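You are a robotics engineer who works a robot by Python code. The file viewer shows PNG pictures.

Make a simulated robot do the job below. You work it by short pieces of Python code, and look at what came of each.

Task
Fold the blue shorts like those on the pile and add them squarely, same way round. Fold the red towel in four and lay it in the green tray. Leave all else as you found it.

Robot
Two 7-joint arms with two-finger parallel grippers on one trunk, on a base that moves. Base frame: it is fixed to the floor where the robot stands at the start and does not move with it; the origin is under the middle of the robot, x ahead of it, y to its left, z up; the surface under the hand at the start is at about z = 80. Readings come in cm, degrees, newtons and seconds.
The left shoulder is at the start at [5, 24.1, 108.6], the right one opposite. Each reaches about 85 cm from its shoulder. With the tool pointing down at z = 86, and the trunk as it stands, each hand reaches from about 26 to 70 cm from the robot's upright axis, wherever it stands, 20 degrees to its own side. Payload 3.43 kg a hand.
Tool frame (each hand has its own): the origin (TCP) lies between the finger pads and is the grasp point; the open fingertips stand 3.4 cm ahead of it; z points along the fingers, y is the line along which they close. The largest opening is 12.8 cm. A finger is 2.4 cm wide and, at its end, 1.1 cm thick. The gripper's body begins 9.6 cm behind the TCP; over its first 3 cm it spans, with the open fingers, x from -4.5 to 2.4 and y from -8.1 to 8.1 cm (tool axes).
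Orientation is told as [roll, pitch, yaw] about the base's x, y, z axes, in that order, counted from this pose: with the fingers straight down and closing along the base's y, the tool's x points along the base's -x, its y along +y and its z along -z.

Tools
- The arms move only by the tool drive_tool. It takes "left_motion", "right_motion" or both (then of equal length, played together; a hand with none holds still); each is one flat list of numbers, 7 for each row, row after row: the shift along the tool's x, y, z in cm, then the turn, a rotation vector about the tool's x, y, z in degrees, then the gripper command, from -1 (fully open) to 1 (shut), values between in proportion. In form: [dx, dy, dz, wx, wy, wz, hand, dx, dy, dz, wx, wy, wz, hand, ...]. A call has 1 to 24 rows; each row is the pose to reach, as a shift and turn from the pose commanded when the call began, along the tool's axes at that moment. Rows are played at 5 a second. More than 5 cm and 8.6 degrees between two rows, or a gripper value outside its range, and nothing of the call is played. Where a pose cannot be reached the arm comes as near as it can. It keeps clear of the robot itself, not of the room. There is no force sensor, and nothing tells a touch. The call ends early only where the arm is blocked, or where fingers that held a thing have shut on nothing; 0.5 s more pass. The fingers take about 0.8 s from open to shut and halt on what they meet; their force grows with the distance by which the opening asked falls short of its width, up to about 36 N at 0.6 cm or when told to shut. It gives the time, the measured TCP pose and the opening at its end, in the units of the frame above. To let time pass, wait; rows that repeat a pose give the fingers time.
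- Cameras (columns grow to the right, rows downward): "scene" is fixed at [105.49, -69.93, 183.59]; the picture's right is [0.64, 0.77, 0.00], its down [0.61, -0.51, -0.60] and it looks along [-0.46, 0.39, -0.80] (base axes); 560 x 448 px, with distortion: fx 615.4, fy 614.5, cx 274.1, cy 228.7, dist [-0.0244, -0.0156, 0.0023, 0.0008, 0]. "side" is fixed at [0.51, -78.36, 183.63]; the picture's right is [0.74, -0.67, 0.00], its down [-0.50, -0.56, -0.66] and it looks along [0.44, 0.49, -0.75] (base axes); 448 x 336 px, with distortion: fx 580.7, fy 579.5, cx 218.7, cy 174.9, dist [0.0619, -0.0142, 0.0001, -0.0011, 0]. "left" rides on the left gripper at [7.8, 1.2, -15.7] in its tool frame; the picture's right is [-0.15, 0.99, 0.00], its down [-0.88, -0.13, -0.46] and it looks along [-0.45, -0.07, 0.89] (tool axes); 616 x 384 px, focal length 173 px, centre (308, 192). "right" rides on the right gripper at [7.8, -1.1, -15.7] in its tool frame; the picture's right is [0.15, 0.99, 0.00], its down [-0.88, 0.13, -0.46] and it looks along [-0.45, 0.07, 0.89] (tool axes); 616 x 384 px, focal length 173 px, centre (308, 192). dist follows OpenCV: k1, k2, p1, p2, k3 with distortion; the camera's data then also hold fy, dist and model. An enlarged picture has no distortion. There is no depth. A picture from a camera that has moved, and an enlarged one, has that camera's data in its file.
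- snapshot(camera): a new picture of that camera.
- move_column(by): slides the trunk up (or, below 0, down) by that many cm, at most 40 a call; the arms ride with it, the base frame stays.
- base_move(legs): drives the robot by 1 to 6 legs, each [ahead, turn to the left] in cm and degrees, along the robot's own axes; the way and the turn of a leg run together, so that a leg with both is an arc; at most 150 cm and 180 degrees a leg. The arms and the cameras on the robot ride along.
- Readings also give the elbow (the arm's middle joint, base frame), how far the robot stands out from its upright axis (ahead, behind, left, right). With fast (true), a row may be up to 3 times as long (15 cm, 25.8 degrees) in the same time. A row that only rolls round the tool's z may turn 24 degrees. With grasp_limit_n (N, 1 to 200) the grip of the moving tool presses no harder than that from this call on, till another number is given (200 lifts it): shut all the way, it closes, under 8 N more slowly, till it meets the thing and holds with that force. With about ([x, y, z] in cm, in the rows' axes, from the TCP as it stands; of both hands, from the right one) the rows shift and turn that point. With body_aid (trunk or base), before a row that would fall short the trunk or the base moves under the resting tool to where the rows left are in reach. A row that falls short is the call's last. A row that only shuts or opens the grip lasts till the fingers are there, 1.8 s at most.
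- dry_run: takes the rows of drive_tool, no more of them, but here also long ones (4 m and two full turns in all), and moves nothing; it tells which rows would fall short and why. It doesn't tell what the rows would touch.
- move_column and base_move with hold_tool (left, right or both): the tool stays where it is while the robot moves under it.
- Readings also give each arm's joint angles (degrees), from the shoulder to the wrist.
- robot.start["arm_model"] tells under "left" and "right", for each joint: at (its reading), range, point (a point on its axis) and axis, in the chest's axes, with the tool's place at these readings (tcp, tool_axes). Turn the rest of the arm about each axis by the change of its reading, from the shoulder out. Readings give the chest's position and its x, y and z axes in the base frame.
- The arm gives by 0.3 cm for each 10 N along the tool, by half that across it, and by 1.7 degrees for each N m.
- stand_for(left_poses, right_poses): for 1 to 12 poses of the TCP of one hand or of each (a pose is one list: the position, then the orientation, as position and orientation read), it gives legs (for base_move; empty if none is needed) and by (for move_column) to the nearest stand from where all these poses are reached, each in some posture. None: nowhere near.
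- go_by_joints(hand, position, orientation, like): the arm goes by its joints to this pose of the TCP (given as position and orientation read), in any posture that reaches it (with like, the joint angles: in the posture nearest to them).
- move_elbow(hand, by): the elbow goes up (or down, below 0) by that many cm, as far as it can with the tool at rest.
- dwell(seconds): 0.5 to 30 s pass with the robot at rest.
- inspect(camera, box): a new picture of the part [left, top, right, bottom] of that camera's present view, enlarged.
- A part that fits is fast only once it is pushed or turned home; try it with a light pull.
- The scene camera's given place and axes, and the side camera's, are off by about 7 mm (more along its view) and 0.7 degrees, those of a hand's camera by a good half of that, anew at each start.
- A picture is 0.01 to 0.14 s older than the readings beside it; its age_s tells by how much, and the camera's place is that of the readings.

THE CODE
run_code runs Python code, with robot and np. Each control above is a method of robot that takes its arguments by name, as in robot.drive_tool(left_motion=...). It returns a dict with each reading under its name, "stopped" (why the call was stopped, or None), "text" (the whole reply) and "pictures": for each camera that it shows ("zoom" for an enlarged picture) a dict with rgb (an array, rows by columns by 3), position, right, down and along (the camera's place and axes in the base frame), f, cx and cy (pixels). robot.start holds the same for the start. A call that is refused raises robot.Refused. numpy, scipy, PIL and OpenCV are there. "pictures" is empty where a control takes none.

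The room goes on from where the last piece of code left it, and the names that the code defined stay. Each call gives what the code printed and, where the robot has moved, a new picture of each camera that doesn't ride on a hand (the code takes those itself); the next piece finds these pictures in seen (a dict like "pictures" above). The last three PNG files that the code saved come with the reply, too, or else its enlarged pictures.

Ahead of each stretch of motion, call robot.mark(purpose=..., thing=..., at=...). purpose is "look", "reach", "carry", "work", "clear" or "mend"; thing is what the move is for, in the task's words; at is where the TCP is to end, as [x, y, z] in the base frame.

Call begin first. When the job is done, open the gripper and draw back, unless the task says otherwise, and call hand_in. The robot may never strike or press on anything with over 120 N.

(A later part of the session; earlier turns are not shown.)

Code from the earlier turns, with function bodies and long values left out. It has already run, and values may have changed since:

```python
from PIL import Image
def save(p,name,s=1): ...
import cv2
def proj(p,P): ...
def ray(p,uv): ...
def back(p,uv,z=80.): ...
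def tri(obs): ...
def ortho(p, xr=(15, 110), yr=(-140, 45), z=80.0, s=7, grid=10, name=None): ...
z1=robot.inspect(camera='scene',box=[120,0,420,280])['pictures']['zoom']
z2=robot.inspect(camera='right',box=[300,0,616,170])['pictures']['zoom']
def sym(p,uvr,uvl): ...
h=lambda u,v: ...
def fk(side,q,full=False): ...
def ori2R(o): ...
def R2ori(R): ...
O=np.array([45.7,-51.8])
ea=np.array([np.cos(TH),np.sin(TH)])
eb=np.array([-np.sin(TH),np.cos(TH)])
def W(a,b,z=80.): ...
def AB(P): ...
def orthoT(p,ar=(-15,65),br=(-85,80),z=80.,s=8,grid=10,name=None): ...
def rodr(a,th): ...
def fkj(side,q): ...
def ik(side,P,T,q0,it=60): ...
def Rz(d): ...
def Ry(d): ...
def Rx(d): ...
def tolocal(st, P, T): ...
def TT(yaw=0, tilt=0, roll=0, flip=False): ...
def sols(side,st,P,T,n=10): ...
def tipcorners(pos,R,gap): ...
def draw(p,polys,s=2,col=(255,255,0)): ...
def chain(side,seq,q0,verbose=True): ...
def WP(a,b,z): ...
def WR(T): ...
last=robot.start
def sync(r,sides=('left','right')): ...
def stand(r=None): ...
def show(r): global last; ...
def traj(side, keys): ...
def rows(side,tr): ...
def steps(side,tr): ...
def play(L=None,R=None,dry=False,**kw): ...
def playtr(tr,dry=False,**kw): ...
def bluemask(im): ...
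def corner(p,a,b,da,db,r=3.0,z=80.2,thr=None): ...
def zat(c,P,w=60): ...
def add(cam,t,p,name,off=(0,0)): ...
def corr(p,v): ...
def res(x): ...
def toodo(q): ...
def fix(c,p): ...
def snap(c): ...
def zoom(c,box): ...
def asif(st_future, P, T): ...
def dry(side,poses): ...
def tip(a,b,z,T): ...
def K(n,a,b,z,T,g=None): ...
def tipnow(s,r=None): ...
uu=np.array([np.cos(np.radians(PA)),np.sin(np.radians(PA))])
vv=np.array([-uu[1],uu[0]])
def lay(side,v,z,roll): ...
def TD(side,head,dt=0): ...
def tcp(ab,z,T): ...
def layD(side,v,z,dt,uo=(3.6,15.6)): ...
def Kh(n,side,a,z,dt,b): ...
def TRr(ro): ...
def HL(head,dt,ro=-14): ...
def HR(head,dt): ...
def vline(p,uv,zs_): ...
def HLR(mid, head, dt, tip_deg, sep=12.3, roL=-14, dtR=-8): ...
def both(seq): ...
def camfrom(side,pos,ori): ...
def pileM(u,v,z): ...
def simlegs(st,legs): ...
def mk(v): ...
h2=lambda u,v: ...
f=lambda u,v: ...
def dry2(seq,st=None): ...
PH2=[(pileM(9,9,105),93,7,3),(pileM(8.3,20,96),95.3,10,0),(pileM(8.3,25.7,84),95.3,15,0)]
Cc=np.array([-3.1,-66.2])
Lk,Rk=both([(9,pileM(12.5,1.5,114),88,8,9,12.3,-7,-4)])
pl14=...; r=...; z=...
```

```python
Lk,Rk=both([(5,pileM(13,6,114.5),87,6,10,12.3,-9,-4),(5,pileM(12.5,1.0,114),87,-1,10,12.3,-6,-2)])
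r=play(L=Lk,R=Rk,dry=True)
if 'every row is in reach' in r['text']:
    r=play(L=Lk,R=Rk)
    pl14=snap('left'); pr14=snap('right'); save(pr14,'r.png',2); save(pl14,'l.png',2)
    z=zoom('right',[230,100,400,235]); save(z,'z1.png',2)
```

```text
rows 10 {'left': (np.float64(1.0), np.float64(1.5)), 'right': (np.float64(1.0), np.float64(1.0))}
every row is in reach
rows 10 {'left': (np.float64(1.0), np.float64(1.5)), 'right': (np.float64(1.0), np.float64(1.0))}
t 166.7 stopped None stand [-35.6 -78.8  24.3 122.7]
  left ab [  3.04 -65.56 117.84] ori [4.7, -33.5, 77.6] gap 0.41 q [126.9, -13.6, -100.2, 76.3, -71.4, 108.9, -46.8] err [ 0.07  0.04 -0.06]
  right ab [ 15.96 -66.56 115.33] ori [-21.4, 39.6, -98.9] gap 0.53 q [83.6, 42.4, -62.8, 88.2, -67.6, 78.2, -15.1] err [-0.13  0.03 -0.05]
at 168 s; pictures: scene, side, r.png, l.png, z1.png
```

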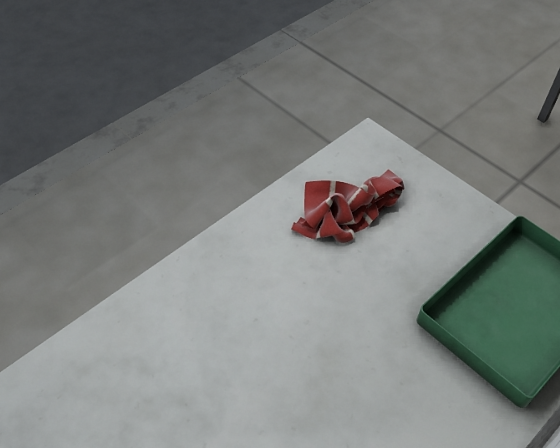

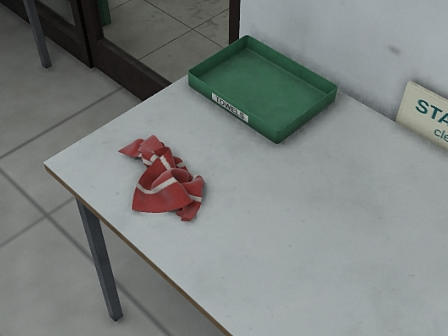

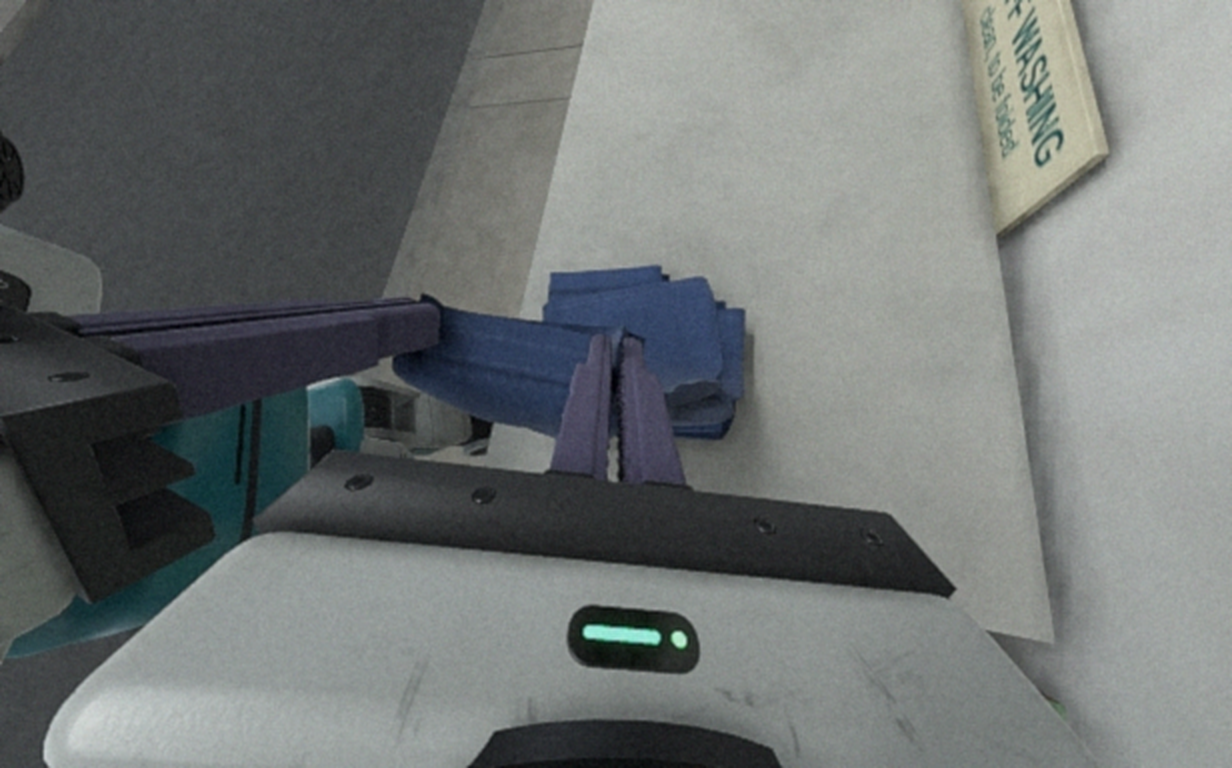

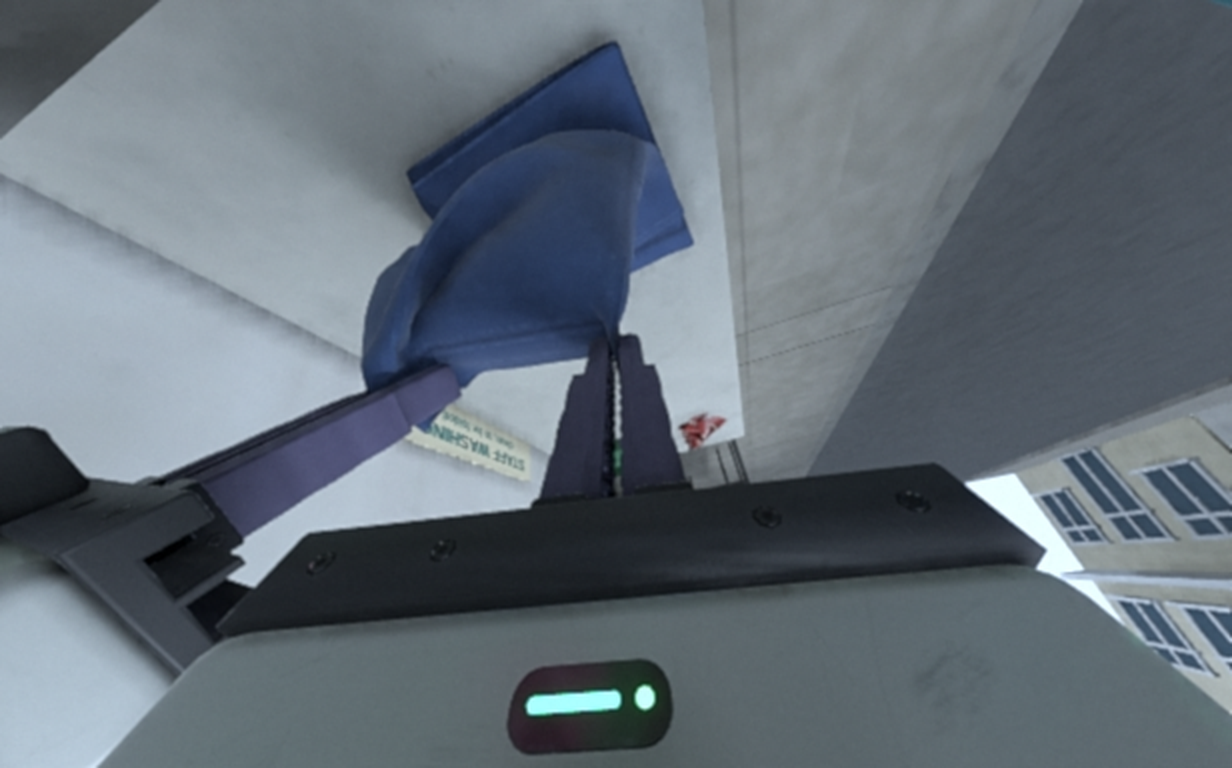

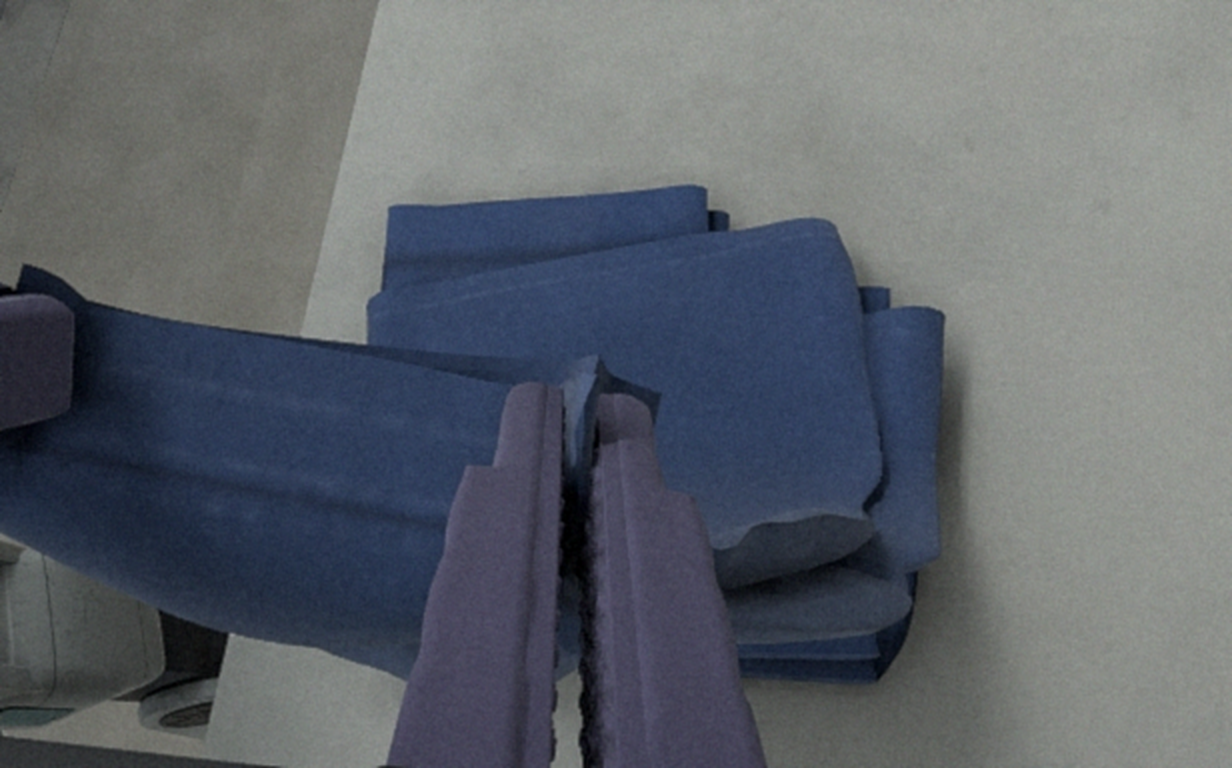

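```python
def orthoP(p,z=82.3,s=20,ur=(-8,38),vr=(-6,34),name=None,grid=2):
    Wd=int((vr[1]-vr[0])*s);H=int((ur[1]-ur[0])*s)
    V=vr[1]-(np.arange(Wd)+.5)/s; U=ur[1]-(np.arange(H)+.5)/s; U,V=np.meshgrid(U,V,indexing='ij')
    A=Cc[0]+U*uu[0]+V*vv[0]; B=Cc[1]+U*uu[1]+V*vv[1]
    P=np.stack([O[0]+A*ea[0]+B*eb[0],O[1]+A*ea[1]+B*eb[1],np.full_like(A,z)],-1); uv=proj(p,P).astype(np.float32)
    im=cv2.remap(np.ascontiguousarray(p['rgb']),uv[...,0],uv[...,1],cv2.INTER_CUBIC); im=np.clip(im*1.35,0,255).astype(np.uint8); ov=im.copy()
    for x in range(ur[0],ur[1]+1,grid): r_=int((ur[1]-x)*s); cv2.line(ov,(0,r_),(Wd,r_),(255,255,0),1); cv2.putText(im,str(x),(2,r_-2),0,.45,(255,255,0),1)
    for y in range(vr[0],vr[1]+1,grid): c_=int((vr[1]-y)*s); cv2.line(ov,(c_,0),(c_,H),(255,255,0),1); cv2.putText(im,str(y),(c_+2,12),0,.45,(255,255,0),1)
    im=cv2.addWeighted(ov,.15,im,.85,0)
    out=np.array([(0,0),(27.6,0),(29.2,4),(30.7,19.8),(21.5,20),(19.6,24),(19.6,26.7),(0,27.1)])
    cv2.polylines(im,[np.round(np.c_[(vr[1]-out[:,1])*s,(ur[1]-out[:,0])*s]).astype(np.int32)],True,(255,60,60),1)
    if name: Image.fromarray(im).save(name)
    return im
zr=zoom('right',[255,115,385,230]); orthoP(zr,82.3,name='o1.png')
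zl=zoom('left',[190,10,360,150]); orthoP(zl,82.0,name='o2.png')
```

```text
at 168 s; pictures: o1.png, o2.png
```

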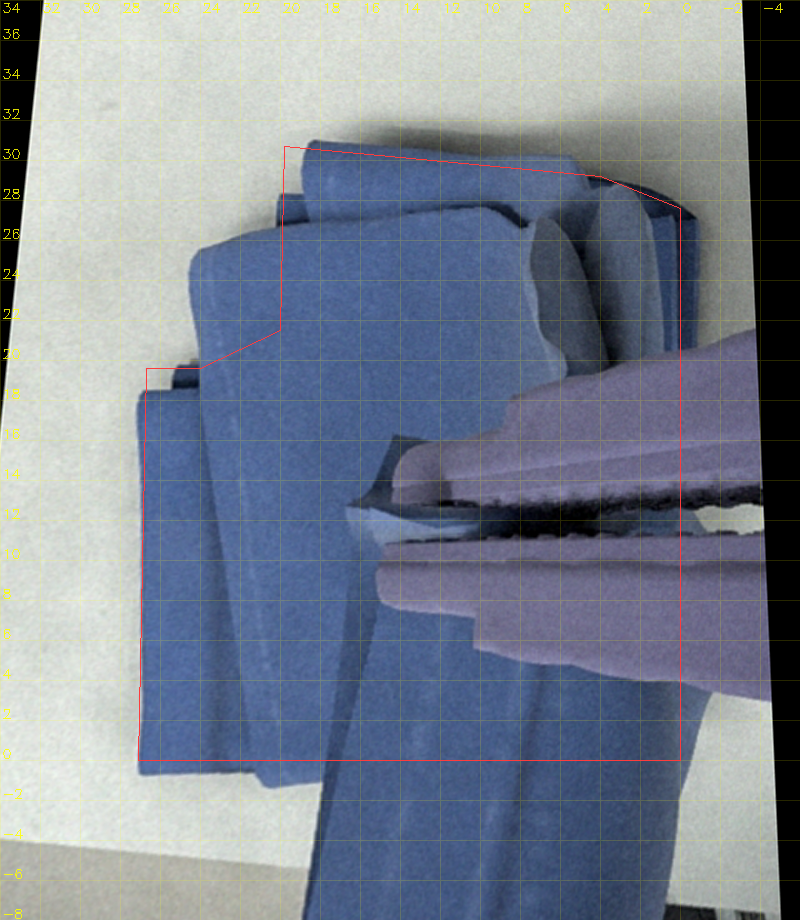

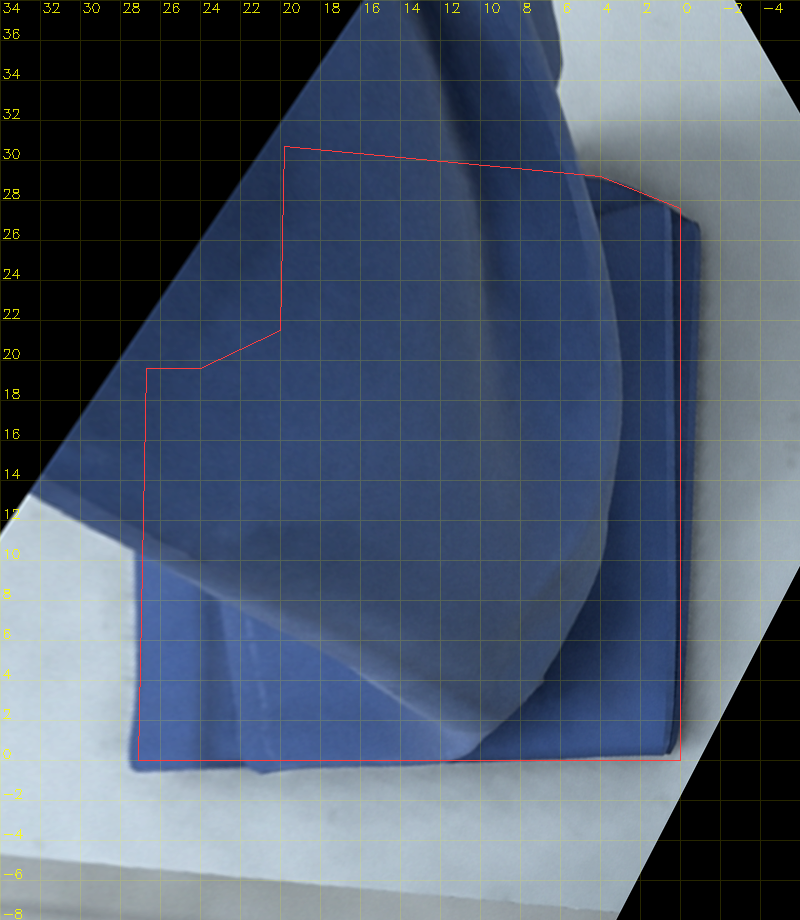

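```python
def both2(seq):
    Lk=[];Rk=[]
    for n,mid,head,beta,ho,bo,dtL,dtR,roL in seq:
        (p1,_),(p2,_)=HLR(mid,head,0,beta); (_,T1),(_,T2)=HLR(mid,ho,dtL,bo,12.3,roL,dtR-dtL)
        Lk.append(K(n,*p1,T1,0)); Rk.append(K(n,*p2,T2,0))
    return Lk,Rk
Lk,Rk=both2([(8,pileM(10,1.2,114.3),87,0,87,9,-3,-4,-5)])
r=play(L=Lk,R=Rk,dry=True)
if 'every row is in reach' in r['text']:
    r=play(L=Lk,R=Rk)
    zr=zoom('right',[245,115,390,235]); orthoP(zr,82.3,name='o1.png'); save(zr,'z1.png',2)
    zl=zoom('left',[190,10,360,150]); orthoP(zl,82.0,name='o2.png')
```

```text
rows 8 {'left': (np.float64(0.3), np.float64(0.3)), 'right': (np.float64(0.4), np.float64(0.2))}
every row is in reach
rows 8 {'left': (np.float64(0.3), np.float64(0.3)), 'right': (np.float64(0.4), np.float64(0.2))}
t 169.6 stopped None stand [-35.6 -78.8  24.3 122.7]
  left ab [  0.45 -65.41 117.21] ori [3.7, -31.3, 78.3] gap 0.41 q [133.0, -10.6, -103.8, 84.7, -63.5, 101.8, -43.6] err [0.06 0.11 0.01]
  right ab [ 13.54 -66.57 116.66] ori [-20.0, 38.5, -97.9] gap 0.53 q [85.5, 43.1, -62.8, 93.4, -68.1, 78.5, -9.9] err [-0.09  0.   -0.14]
at 170 s; pictures: scene, side, o1.png, z1.png, o2.png
```

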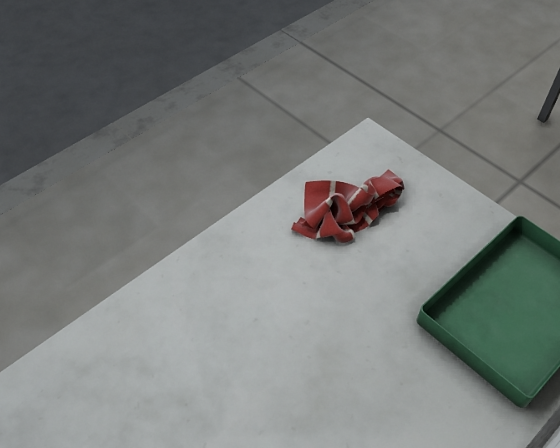

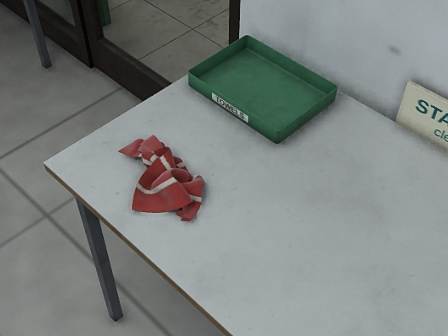

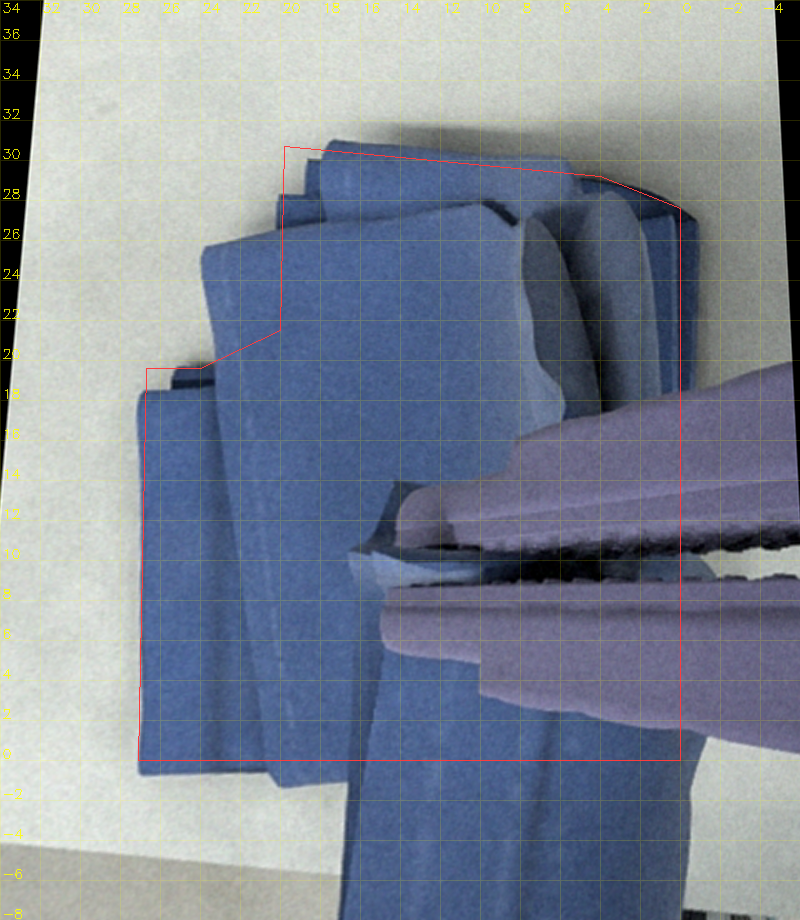

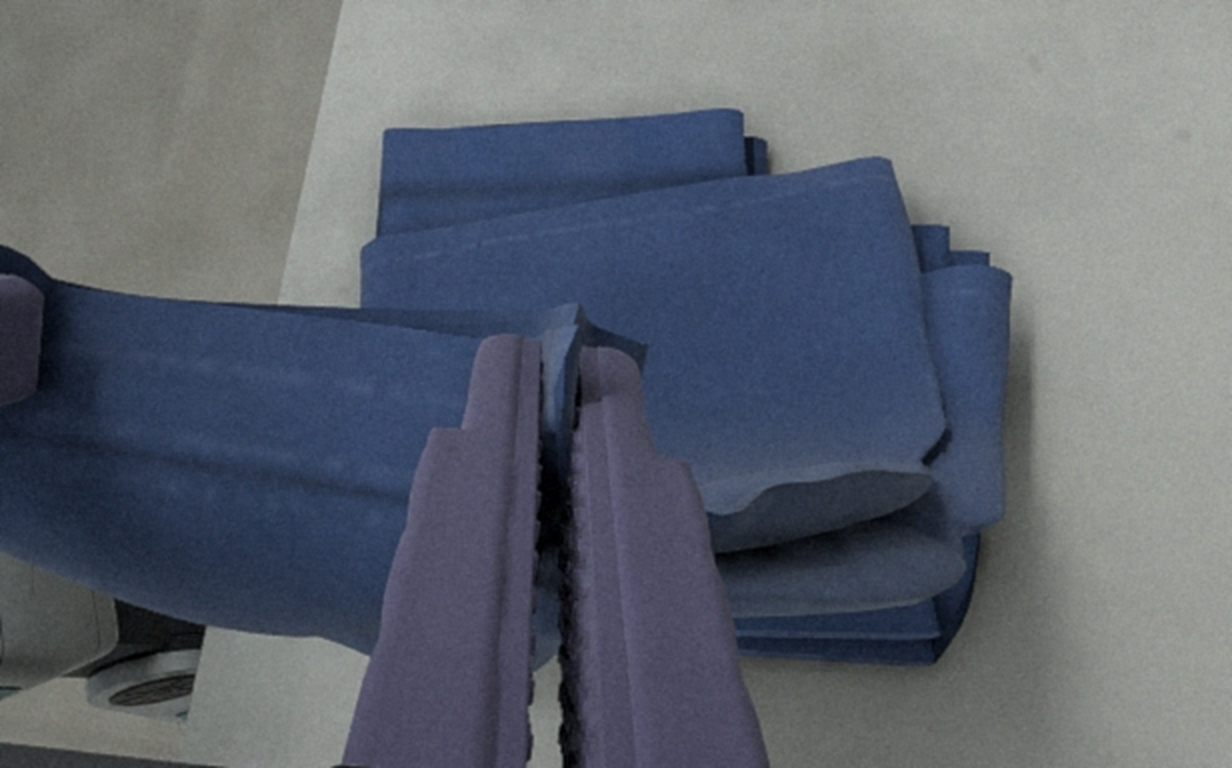

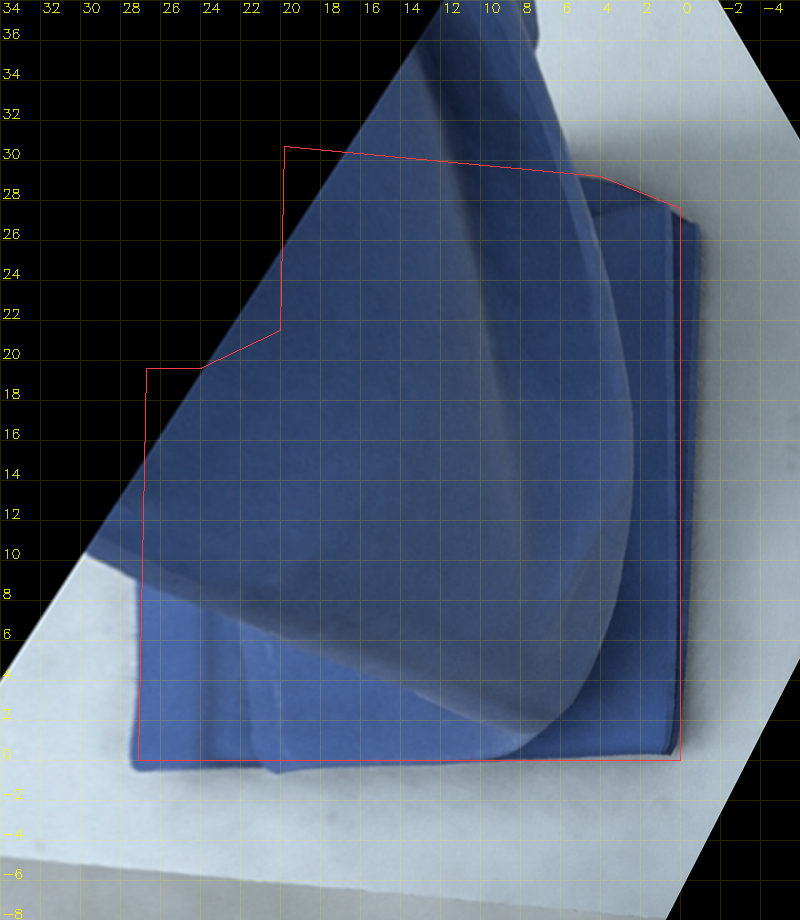

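```python
show(last)
pr=snap('right'); pl=snap('left')
save(pr,'r.png',2); save(pl,'l.png',2)
orthoP(pr,82.5,name='o.png')
```

```text
t 169.6 stopped None stand [-35.6 -78.8  24.3 122.7]
  left ab [  0.45 -65.41 117.21] ori [3.7, -31.3, 78.3] gap 0.41 q [133.0, -10.6, -103.8, 84.7, -63.5, 101.8, -43.6] err [0.06 0.11 0.01]
  right ab [ 13.54 -66.57 116.66] ori [-20.0, 38.5, -97.9] gap 0.53 q [85.5, 43.1, -62.8, 93.4, -68.1, 78.5, -9.9] err [-0.09  0.   -0.14]
at 170 s; pictures: r.png, l.png, o.png
```

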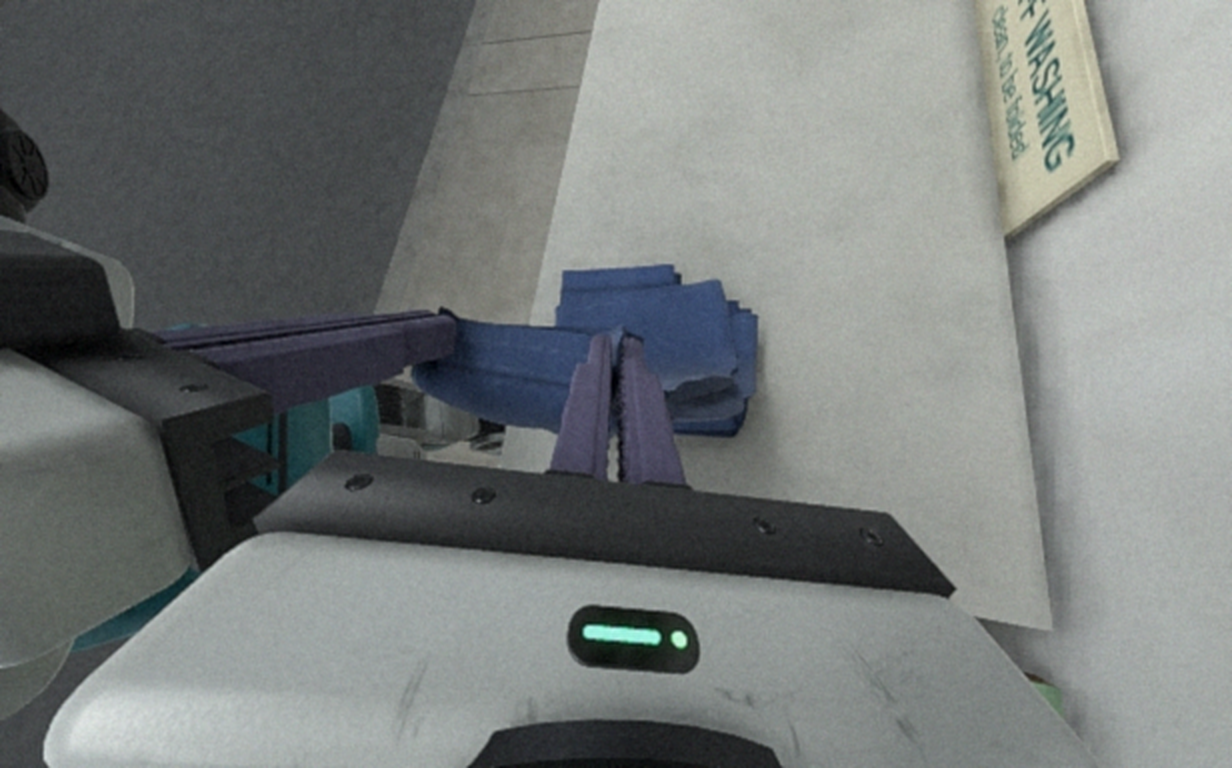

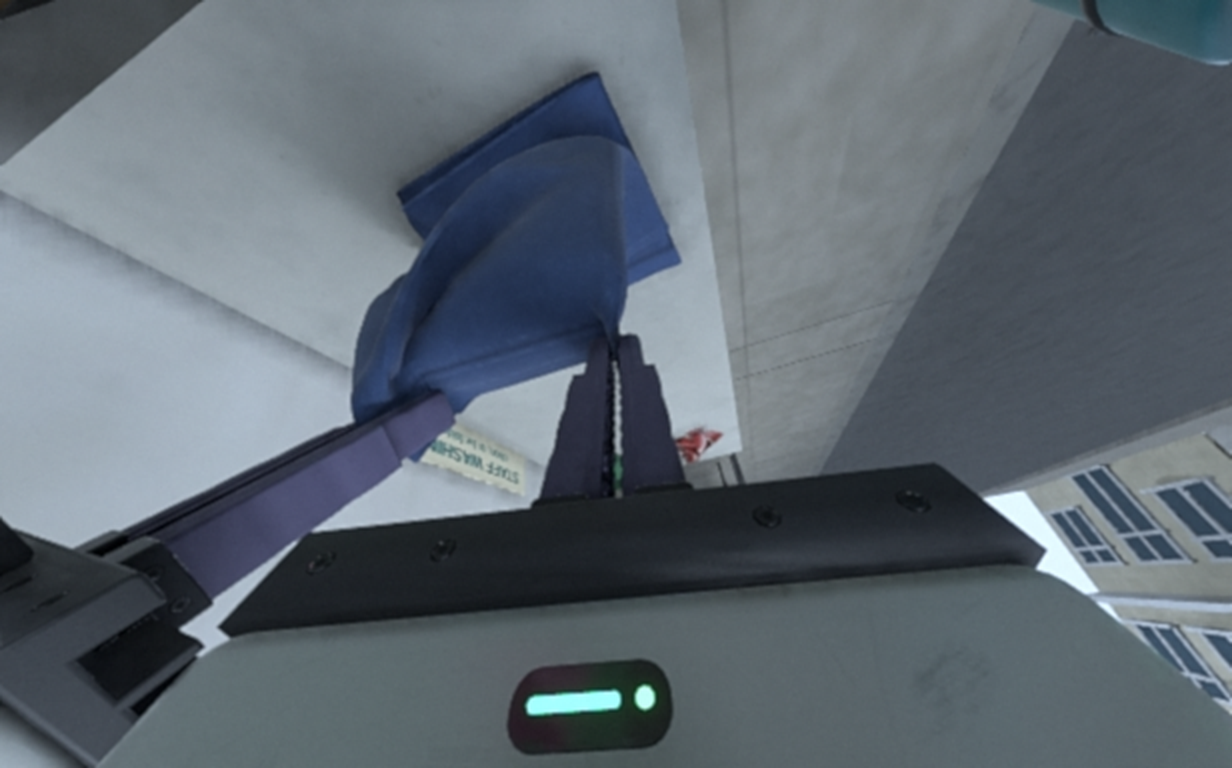

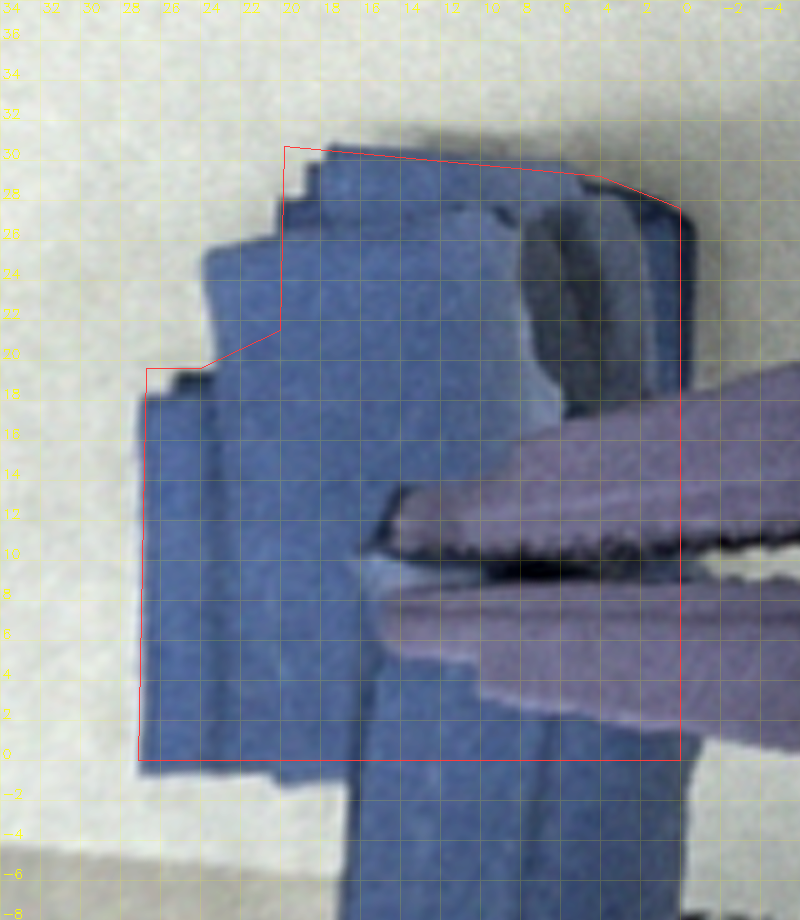

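```python
seq=[(7,pileM(10,1.6,107.3),90,0,90,6,-1,-4,-3)]
print(dry2(seq))
Lk,Rk=both2(seq)
robot.mark(purpose='carry',thing='blue shorts',at=[float(x) for x in W(*pileM(10,1.6,110))])
r=play(L=Lk,R=Rk)
pr=snap('right'); pl=snap('left')
z1=zoom('left',[160,10,380,200]); z2=zoom('right',[230,110,400,240])
save(z1,'l.png',1.5); save(z2,'r.png',1.5)
orthoP(pr,82.5,name='o.png')
```

```text
Traceback (most recent call last):
  File "code71", line 2, in <module>
    print(dry2(seq))
          ~~~~^^^^^
  File "code61", line 6, in dry2
    (p1,T1),(p2,T2)=HLR(*a)
                    ~~~^^^^
TypeError: HLR() takes from 4 to 7 positional arguments but 9 were given
at 170 s; pictures: none, as the robot has not moved
```

```python
seq=[(7,pileM(10,1.6,107.3),90,0,90,6,-1,-4,-3)]
Lk,Rk=both2(seq)
d=play(L=Lk,R=Rk,dry=True)
print(d if not isinstance(d,dict) else d.get('text'))
```

```text
rows 7 {'left': (np.float64(1.0), np.float64(0.5)), 'right': (np.float64(1.0), np.float64(0.6))}
every row is in reach
every row is in reach
at 170 s; pictures: scene, side
```

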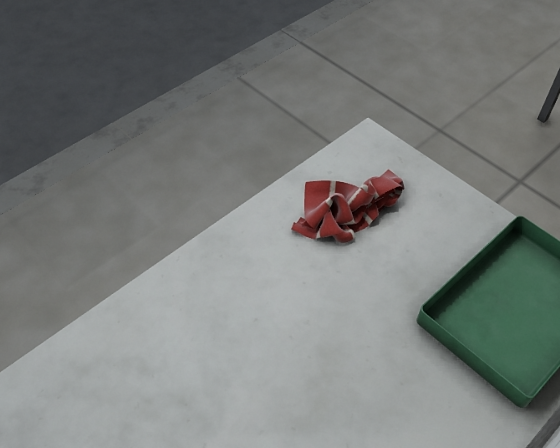

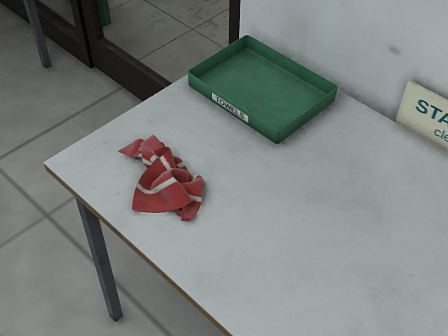

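```python
robot.mark(purpose='carry',thing='blue shorts',at=[float(x) for x in W(*pileM(10,1.6,110))])
r=play(L=Lk,R=Rk)
pr=snap('right'); pl=snap('left')
z1=zoom('left',[160,10,380,200]); z2=zoom('right',[230,110,400,240])
save(z1,'l.png',1.5); save(z2,'r.png',1.5)
orthoP(pr,82.5,name='o.png')
```

```text
rows 7 {'left': (np.float64(1.0), np.float64(0.5)), 'right': (np.float64(1.0), np.float64(0.6))}
t 171.9 stopped None stand [-35.6 -78.8  24.3 122.7]
  left ab [  0.41 -65.54 110.17] ori [3.1, -33.7, 81.3] gap 0.41 q [125.3, -14.0, -107.4, 87.9, -69.1, 98.6, -34.0] err [0.04 0.02 0.04]
  right ab [ 13.42 -65.87 109.74] ori [-16.3, 38.9, -92.8] gap 0.53 q [78.3, 43.8, -65.4, 96.3, -73.3, 72.6, -16.0] err [-0.17 -0.07 -0.1 ]
at 173 s; pictures: scene, side, l.png, r.png, o.png
```

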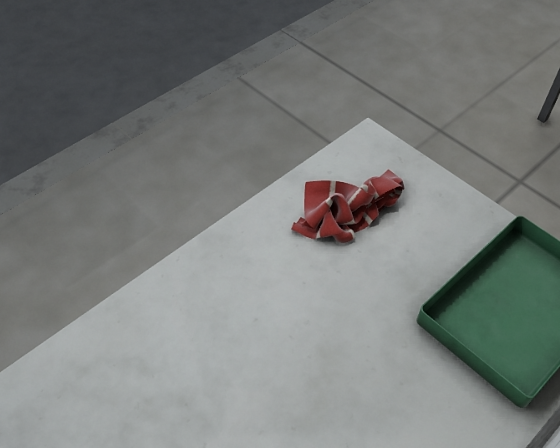

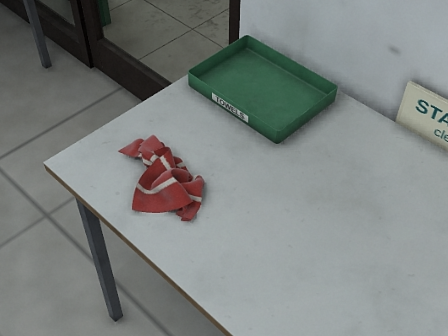

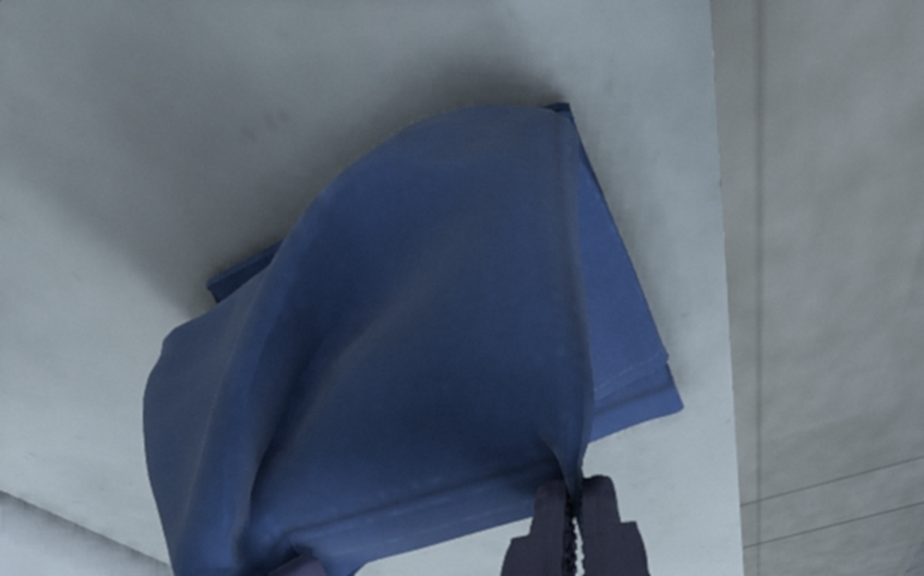

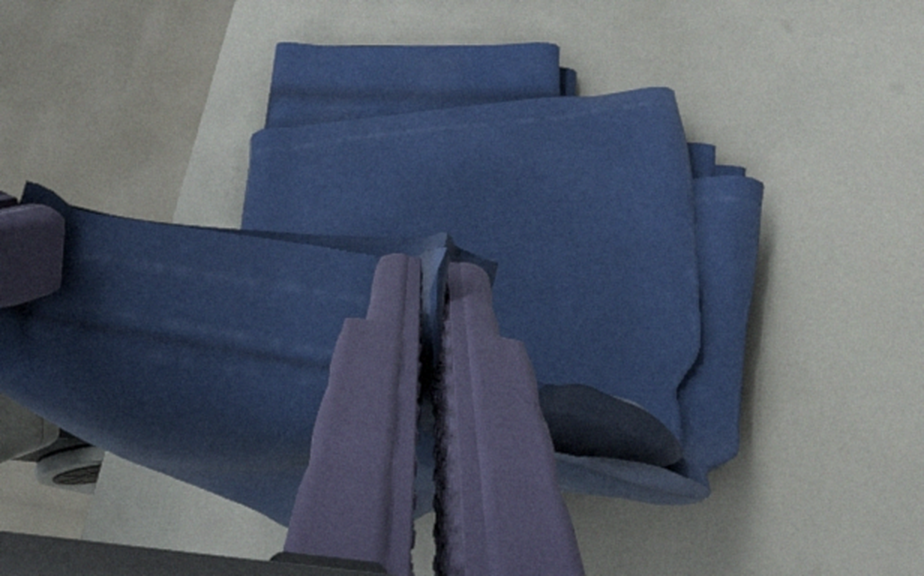

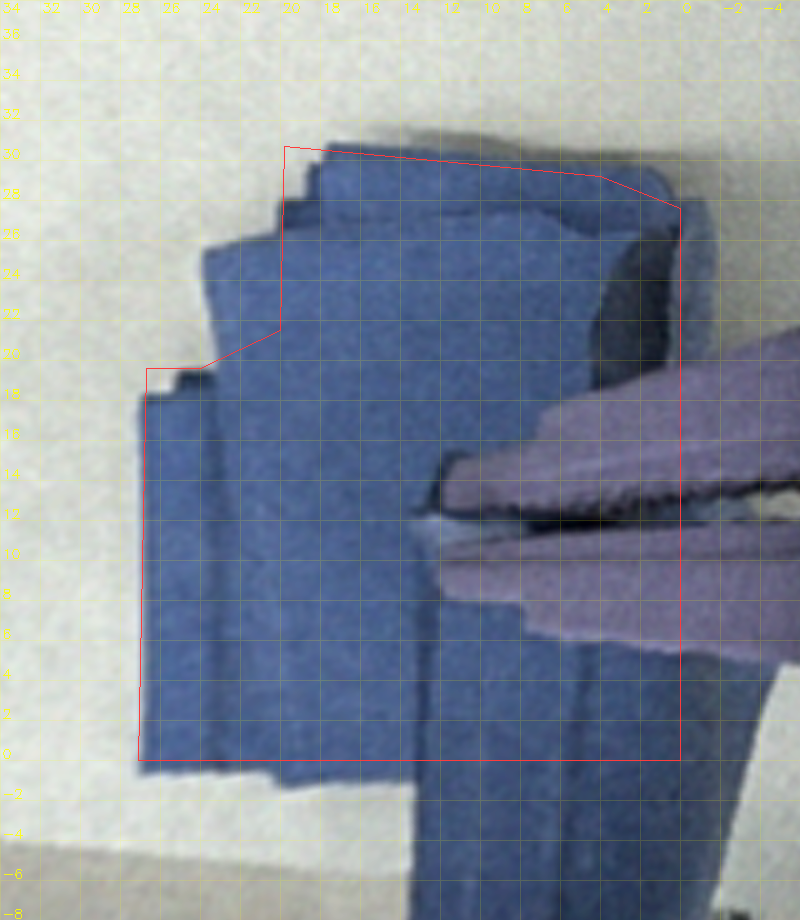

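```python
orthoP(z1,84.0,ur=(-8,38),vr=(-10,30),name='o.png')
print(PH2)
seq=[(6,)+PH2[0],(7,)+PH2[1],(8,)+PH2[2]]
Lk,Rk=both(seq)
play(L=Lk,R=Rk,dry=True)
for s in PH2: print([np.round(x[0],1) for x in HLR(*s)])
print(tipnow('left'),tipnow('right'))
```

```text
[(array([  4.930187  , -56.80714243, 105.        ]), 93, 7, 3), (array([  3.21710325, -45.91883016,  96.        ]), 95.3, 10, 0), (array([  2.6905909 , -40.24319938,  84.        ]), 95.3, 15, 0)]
rows 21 {'left': (np.float64(2.3), np.float64(2.7)), 'right': (np.float64(2.3), np.float64(0.8))}
every row is in reach
[array([ -1.2, -57.1, 105.3]), array([ 11.1, -56.5, 104.7])]
[array([ -2.9, -46.5,  96. ]), array([  9.3, -45.4,  96. ])]
[array([ -3.4, -40.8,  84. ]), array([  8.8, -39.7,  84. ])]
[  0.61 -63.66 107.35] [ 12.68 -63.74 107.2 ]
at 173 s; pictures: scene, side, o.png
```

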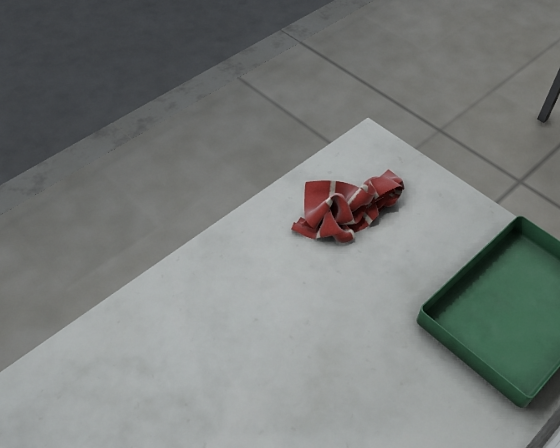

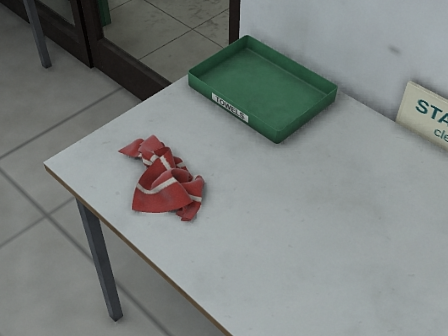

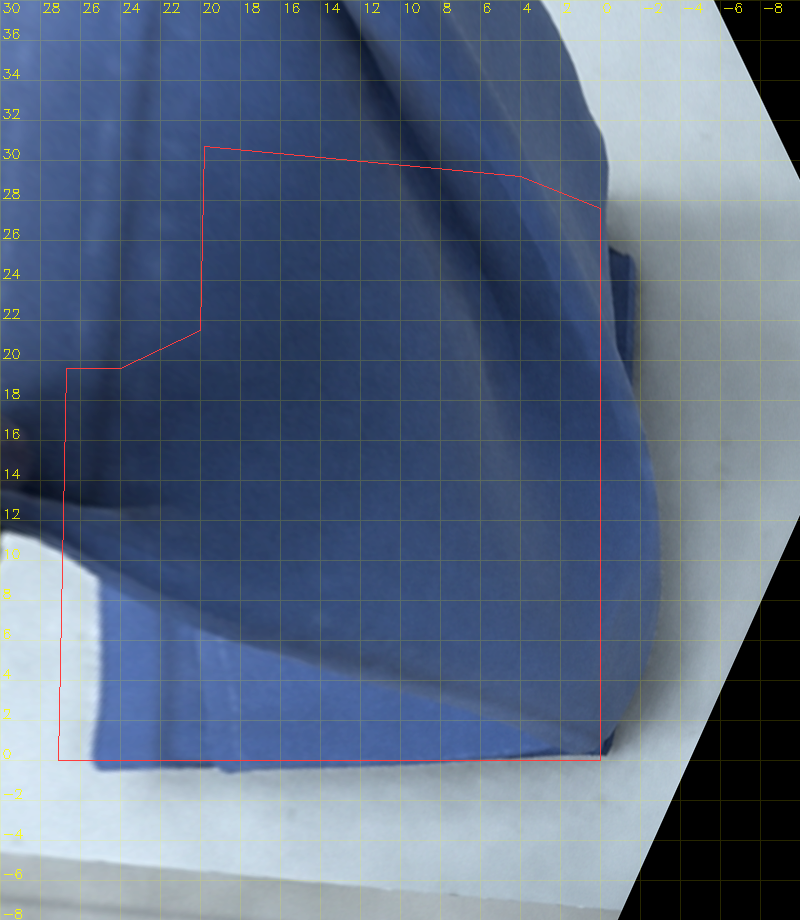

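```python
seq=[(5,pileM(9.2,9,105),93,7,3),(6,pileM(8.5,19.5,96.5),95.3,10,0),(7,pileM(8.4,25.3,86),95.3,15,0)]
Lk,Rk=both(seq)
robot.mark(purpose='work',thing='blue shorts',at=[float(x) for x in W(*pileM(8.4,25.3,87))])
r=play(L=Lk,R=Rk)
pr=snap('right'); pl=snap('left')
save(pl,'l.png',2); save(pr,'r.png',2)
orthoP(pl,83,name='o.png')
```

```text
rows 18 {'left': (np.float64(2.5), np.float64(3.2)), 'right': (np.float64(2.5), np.float64(1.0))}
t 176.8 stopped None stand [-35.6 -78.8  24.3 122.4]
  left ab [ -3.89 -43.42  88.06] ori [-17.2, -51.5, 98.4] gap 0.39 q [95.9, 4.3, -137.9, 110.5, -120.5, 95.0, -1.3] err [0.07 0.   0.03]
  right ab [  9.6  -42.23  88.16] ori [-8.1, 50.4, -82.1] gap 0.53 q [59.9, 3.1, -72.6, 54.0, -86.0, 44.4, -44.0] err [-0.14 -0.04  0.01]
at 177 s; pictures: scene, side, l.png, r.png, o.png
```

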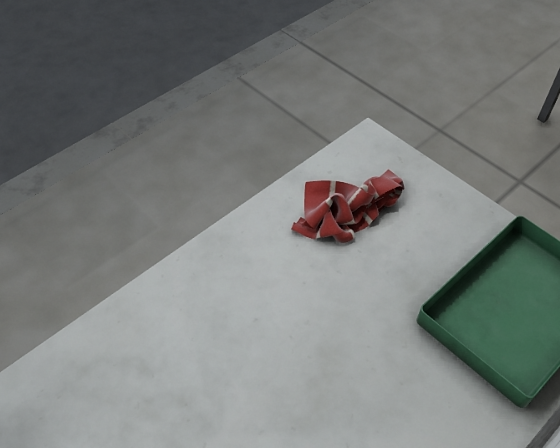

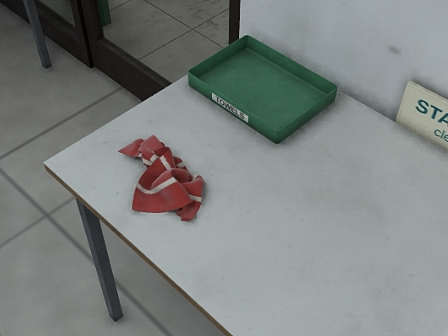

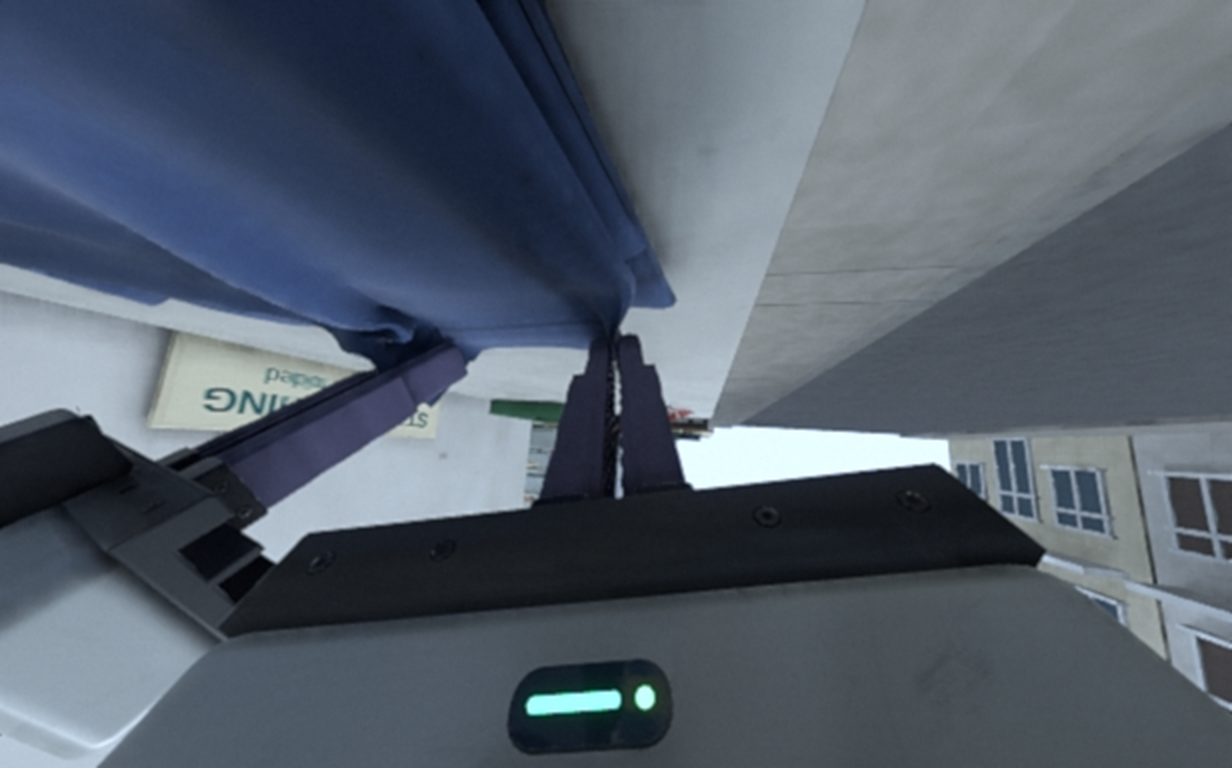

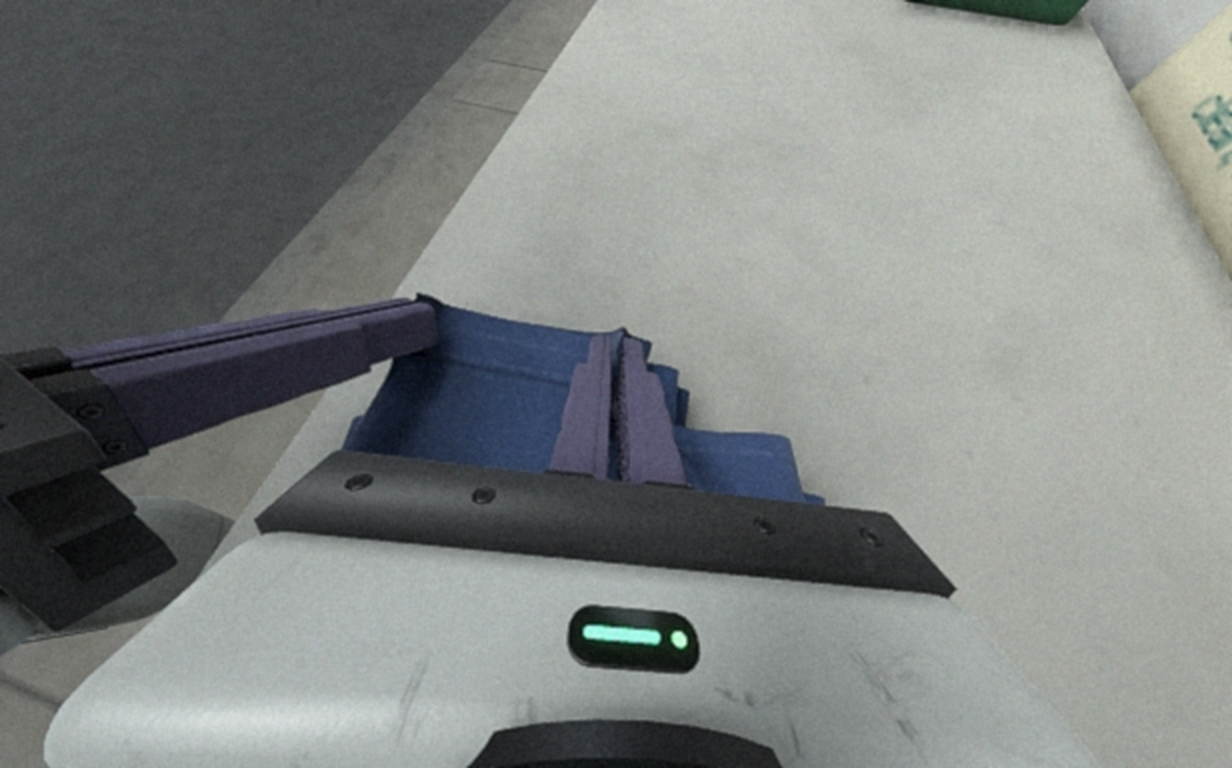

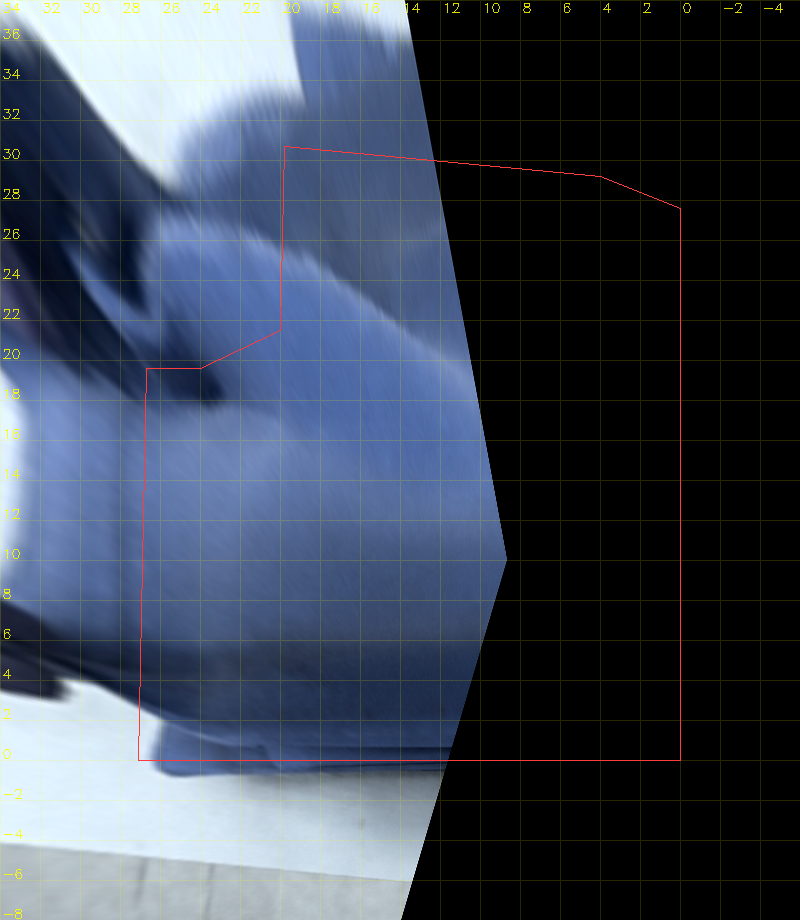

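```python
def bothg(seq):
    Lk=[];Rk=[]
    for n,g,*a in seq:
        (p1,T1),(p2,T2)=HLR(*a); Lk.append(K(n,*p1,T1,g)); Rk.append(K(n,*p2,T2,g))
    return Lk,Rk
Lk,Rk=bothg([(4,0,pileM(8.0,25.8,84.1),95.3,13,0)])
robot.mark(purpose='work',thing='blue shorts',at=[float(x) for x in W(*pileM(8.0,25.8,86))])
r=play(L=Lk,R=Rk)
pr=snap('right'); pl=snap('left')
save(zoom('left',[130,60,400,230]),'l.png',1.5); save(zoom('right',[160,110,430,280]),'r.png',1.5)
```

```text
rows 4 {'left': (np.float64(0.5), np.float64(0.5)), 'right': (np.float64(0.5), np.float64(0.5))}
t 178.1 stopped None stand [-35.6 -78.8  24.3 122.7]
  left ab [ -4.32 -43.07  86.91] ori [-18.7, -49.8, 99.3] gap 0.44 q [93.2, 6.8, -138.0, 110.6, -124.7, 94.6, -0.5] err [ 0.1  -0.19  0.69]
  right ab [  9.19 -41.54  87.03] ori [-8.0, 49.4, -82.2] gap 0.53 q [59.4, 0.2, -73.0, 49.3, -85.8, 44.1, -45.8] err [-0.12  0.12  0.69]
at 178 s; pictures: scene, side, l.png, r.png
```

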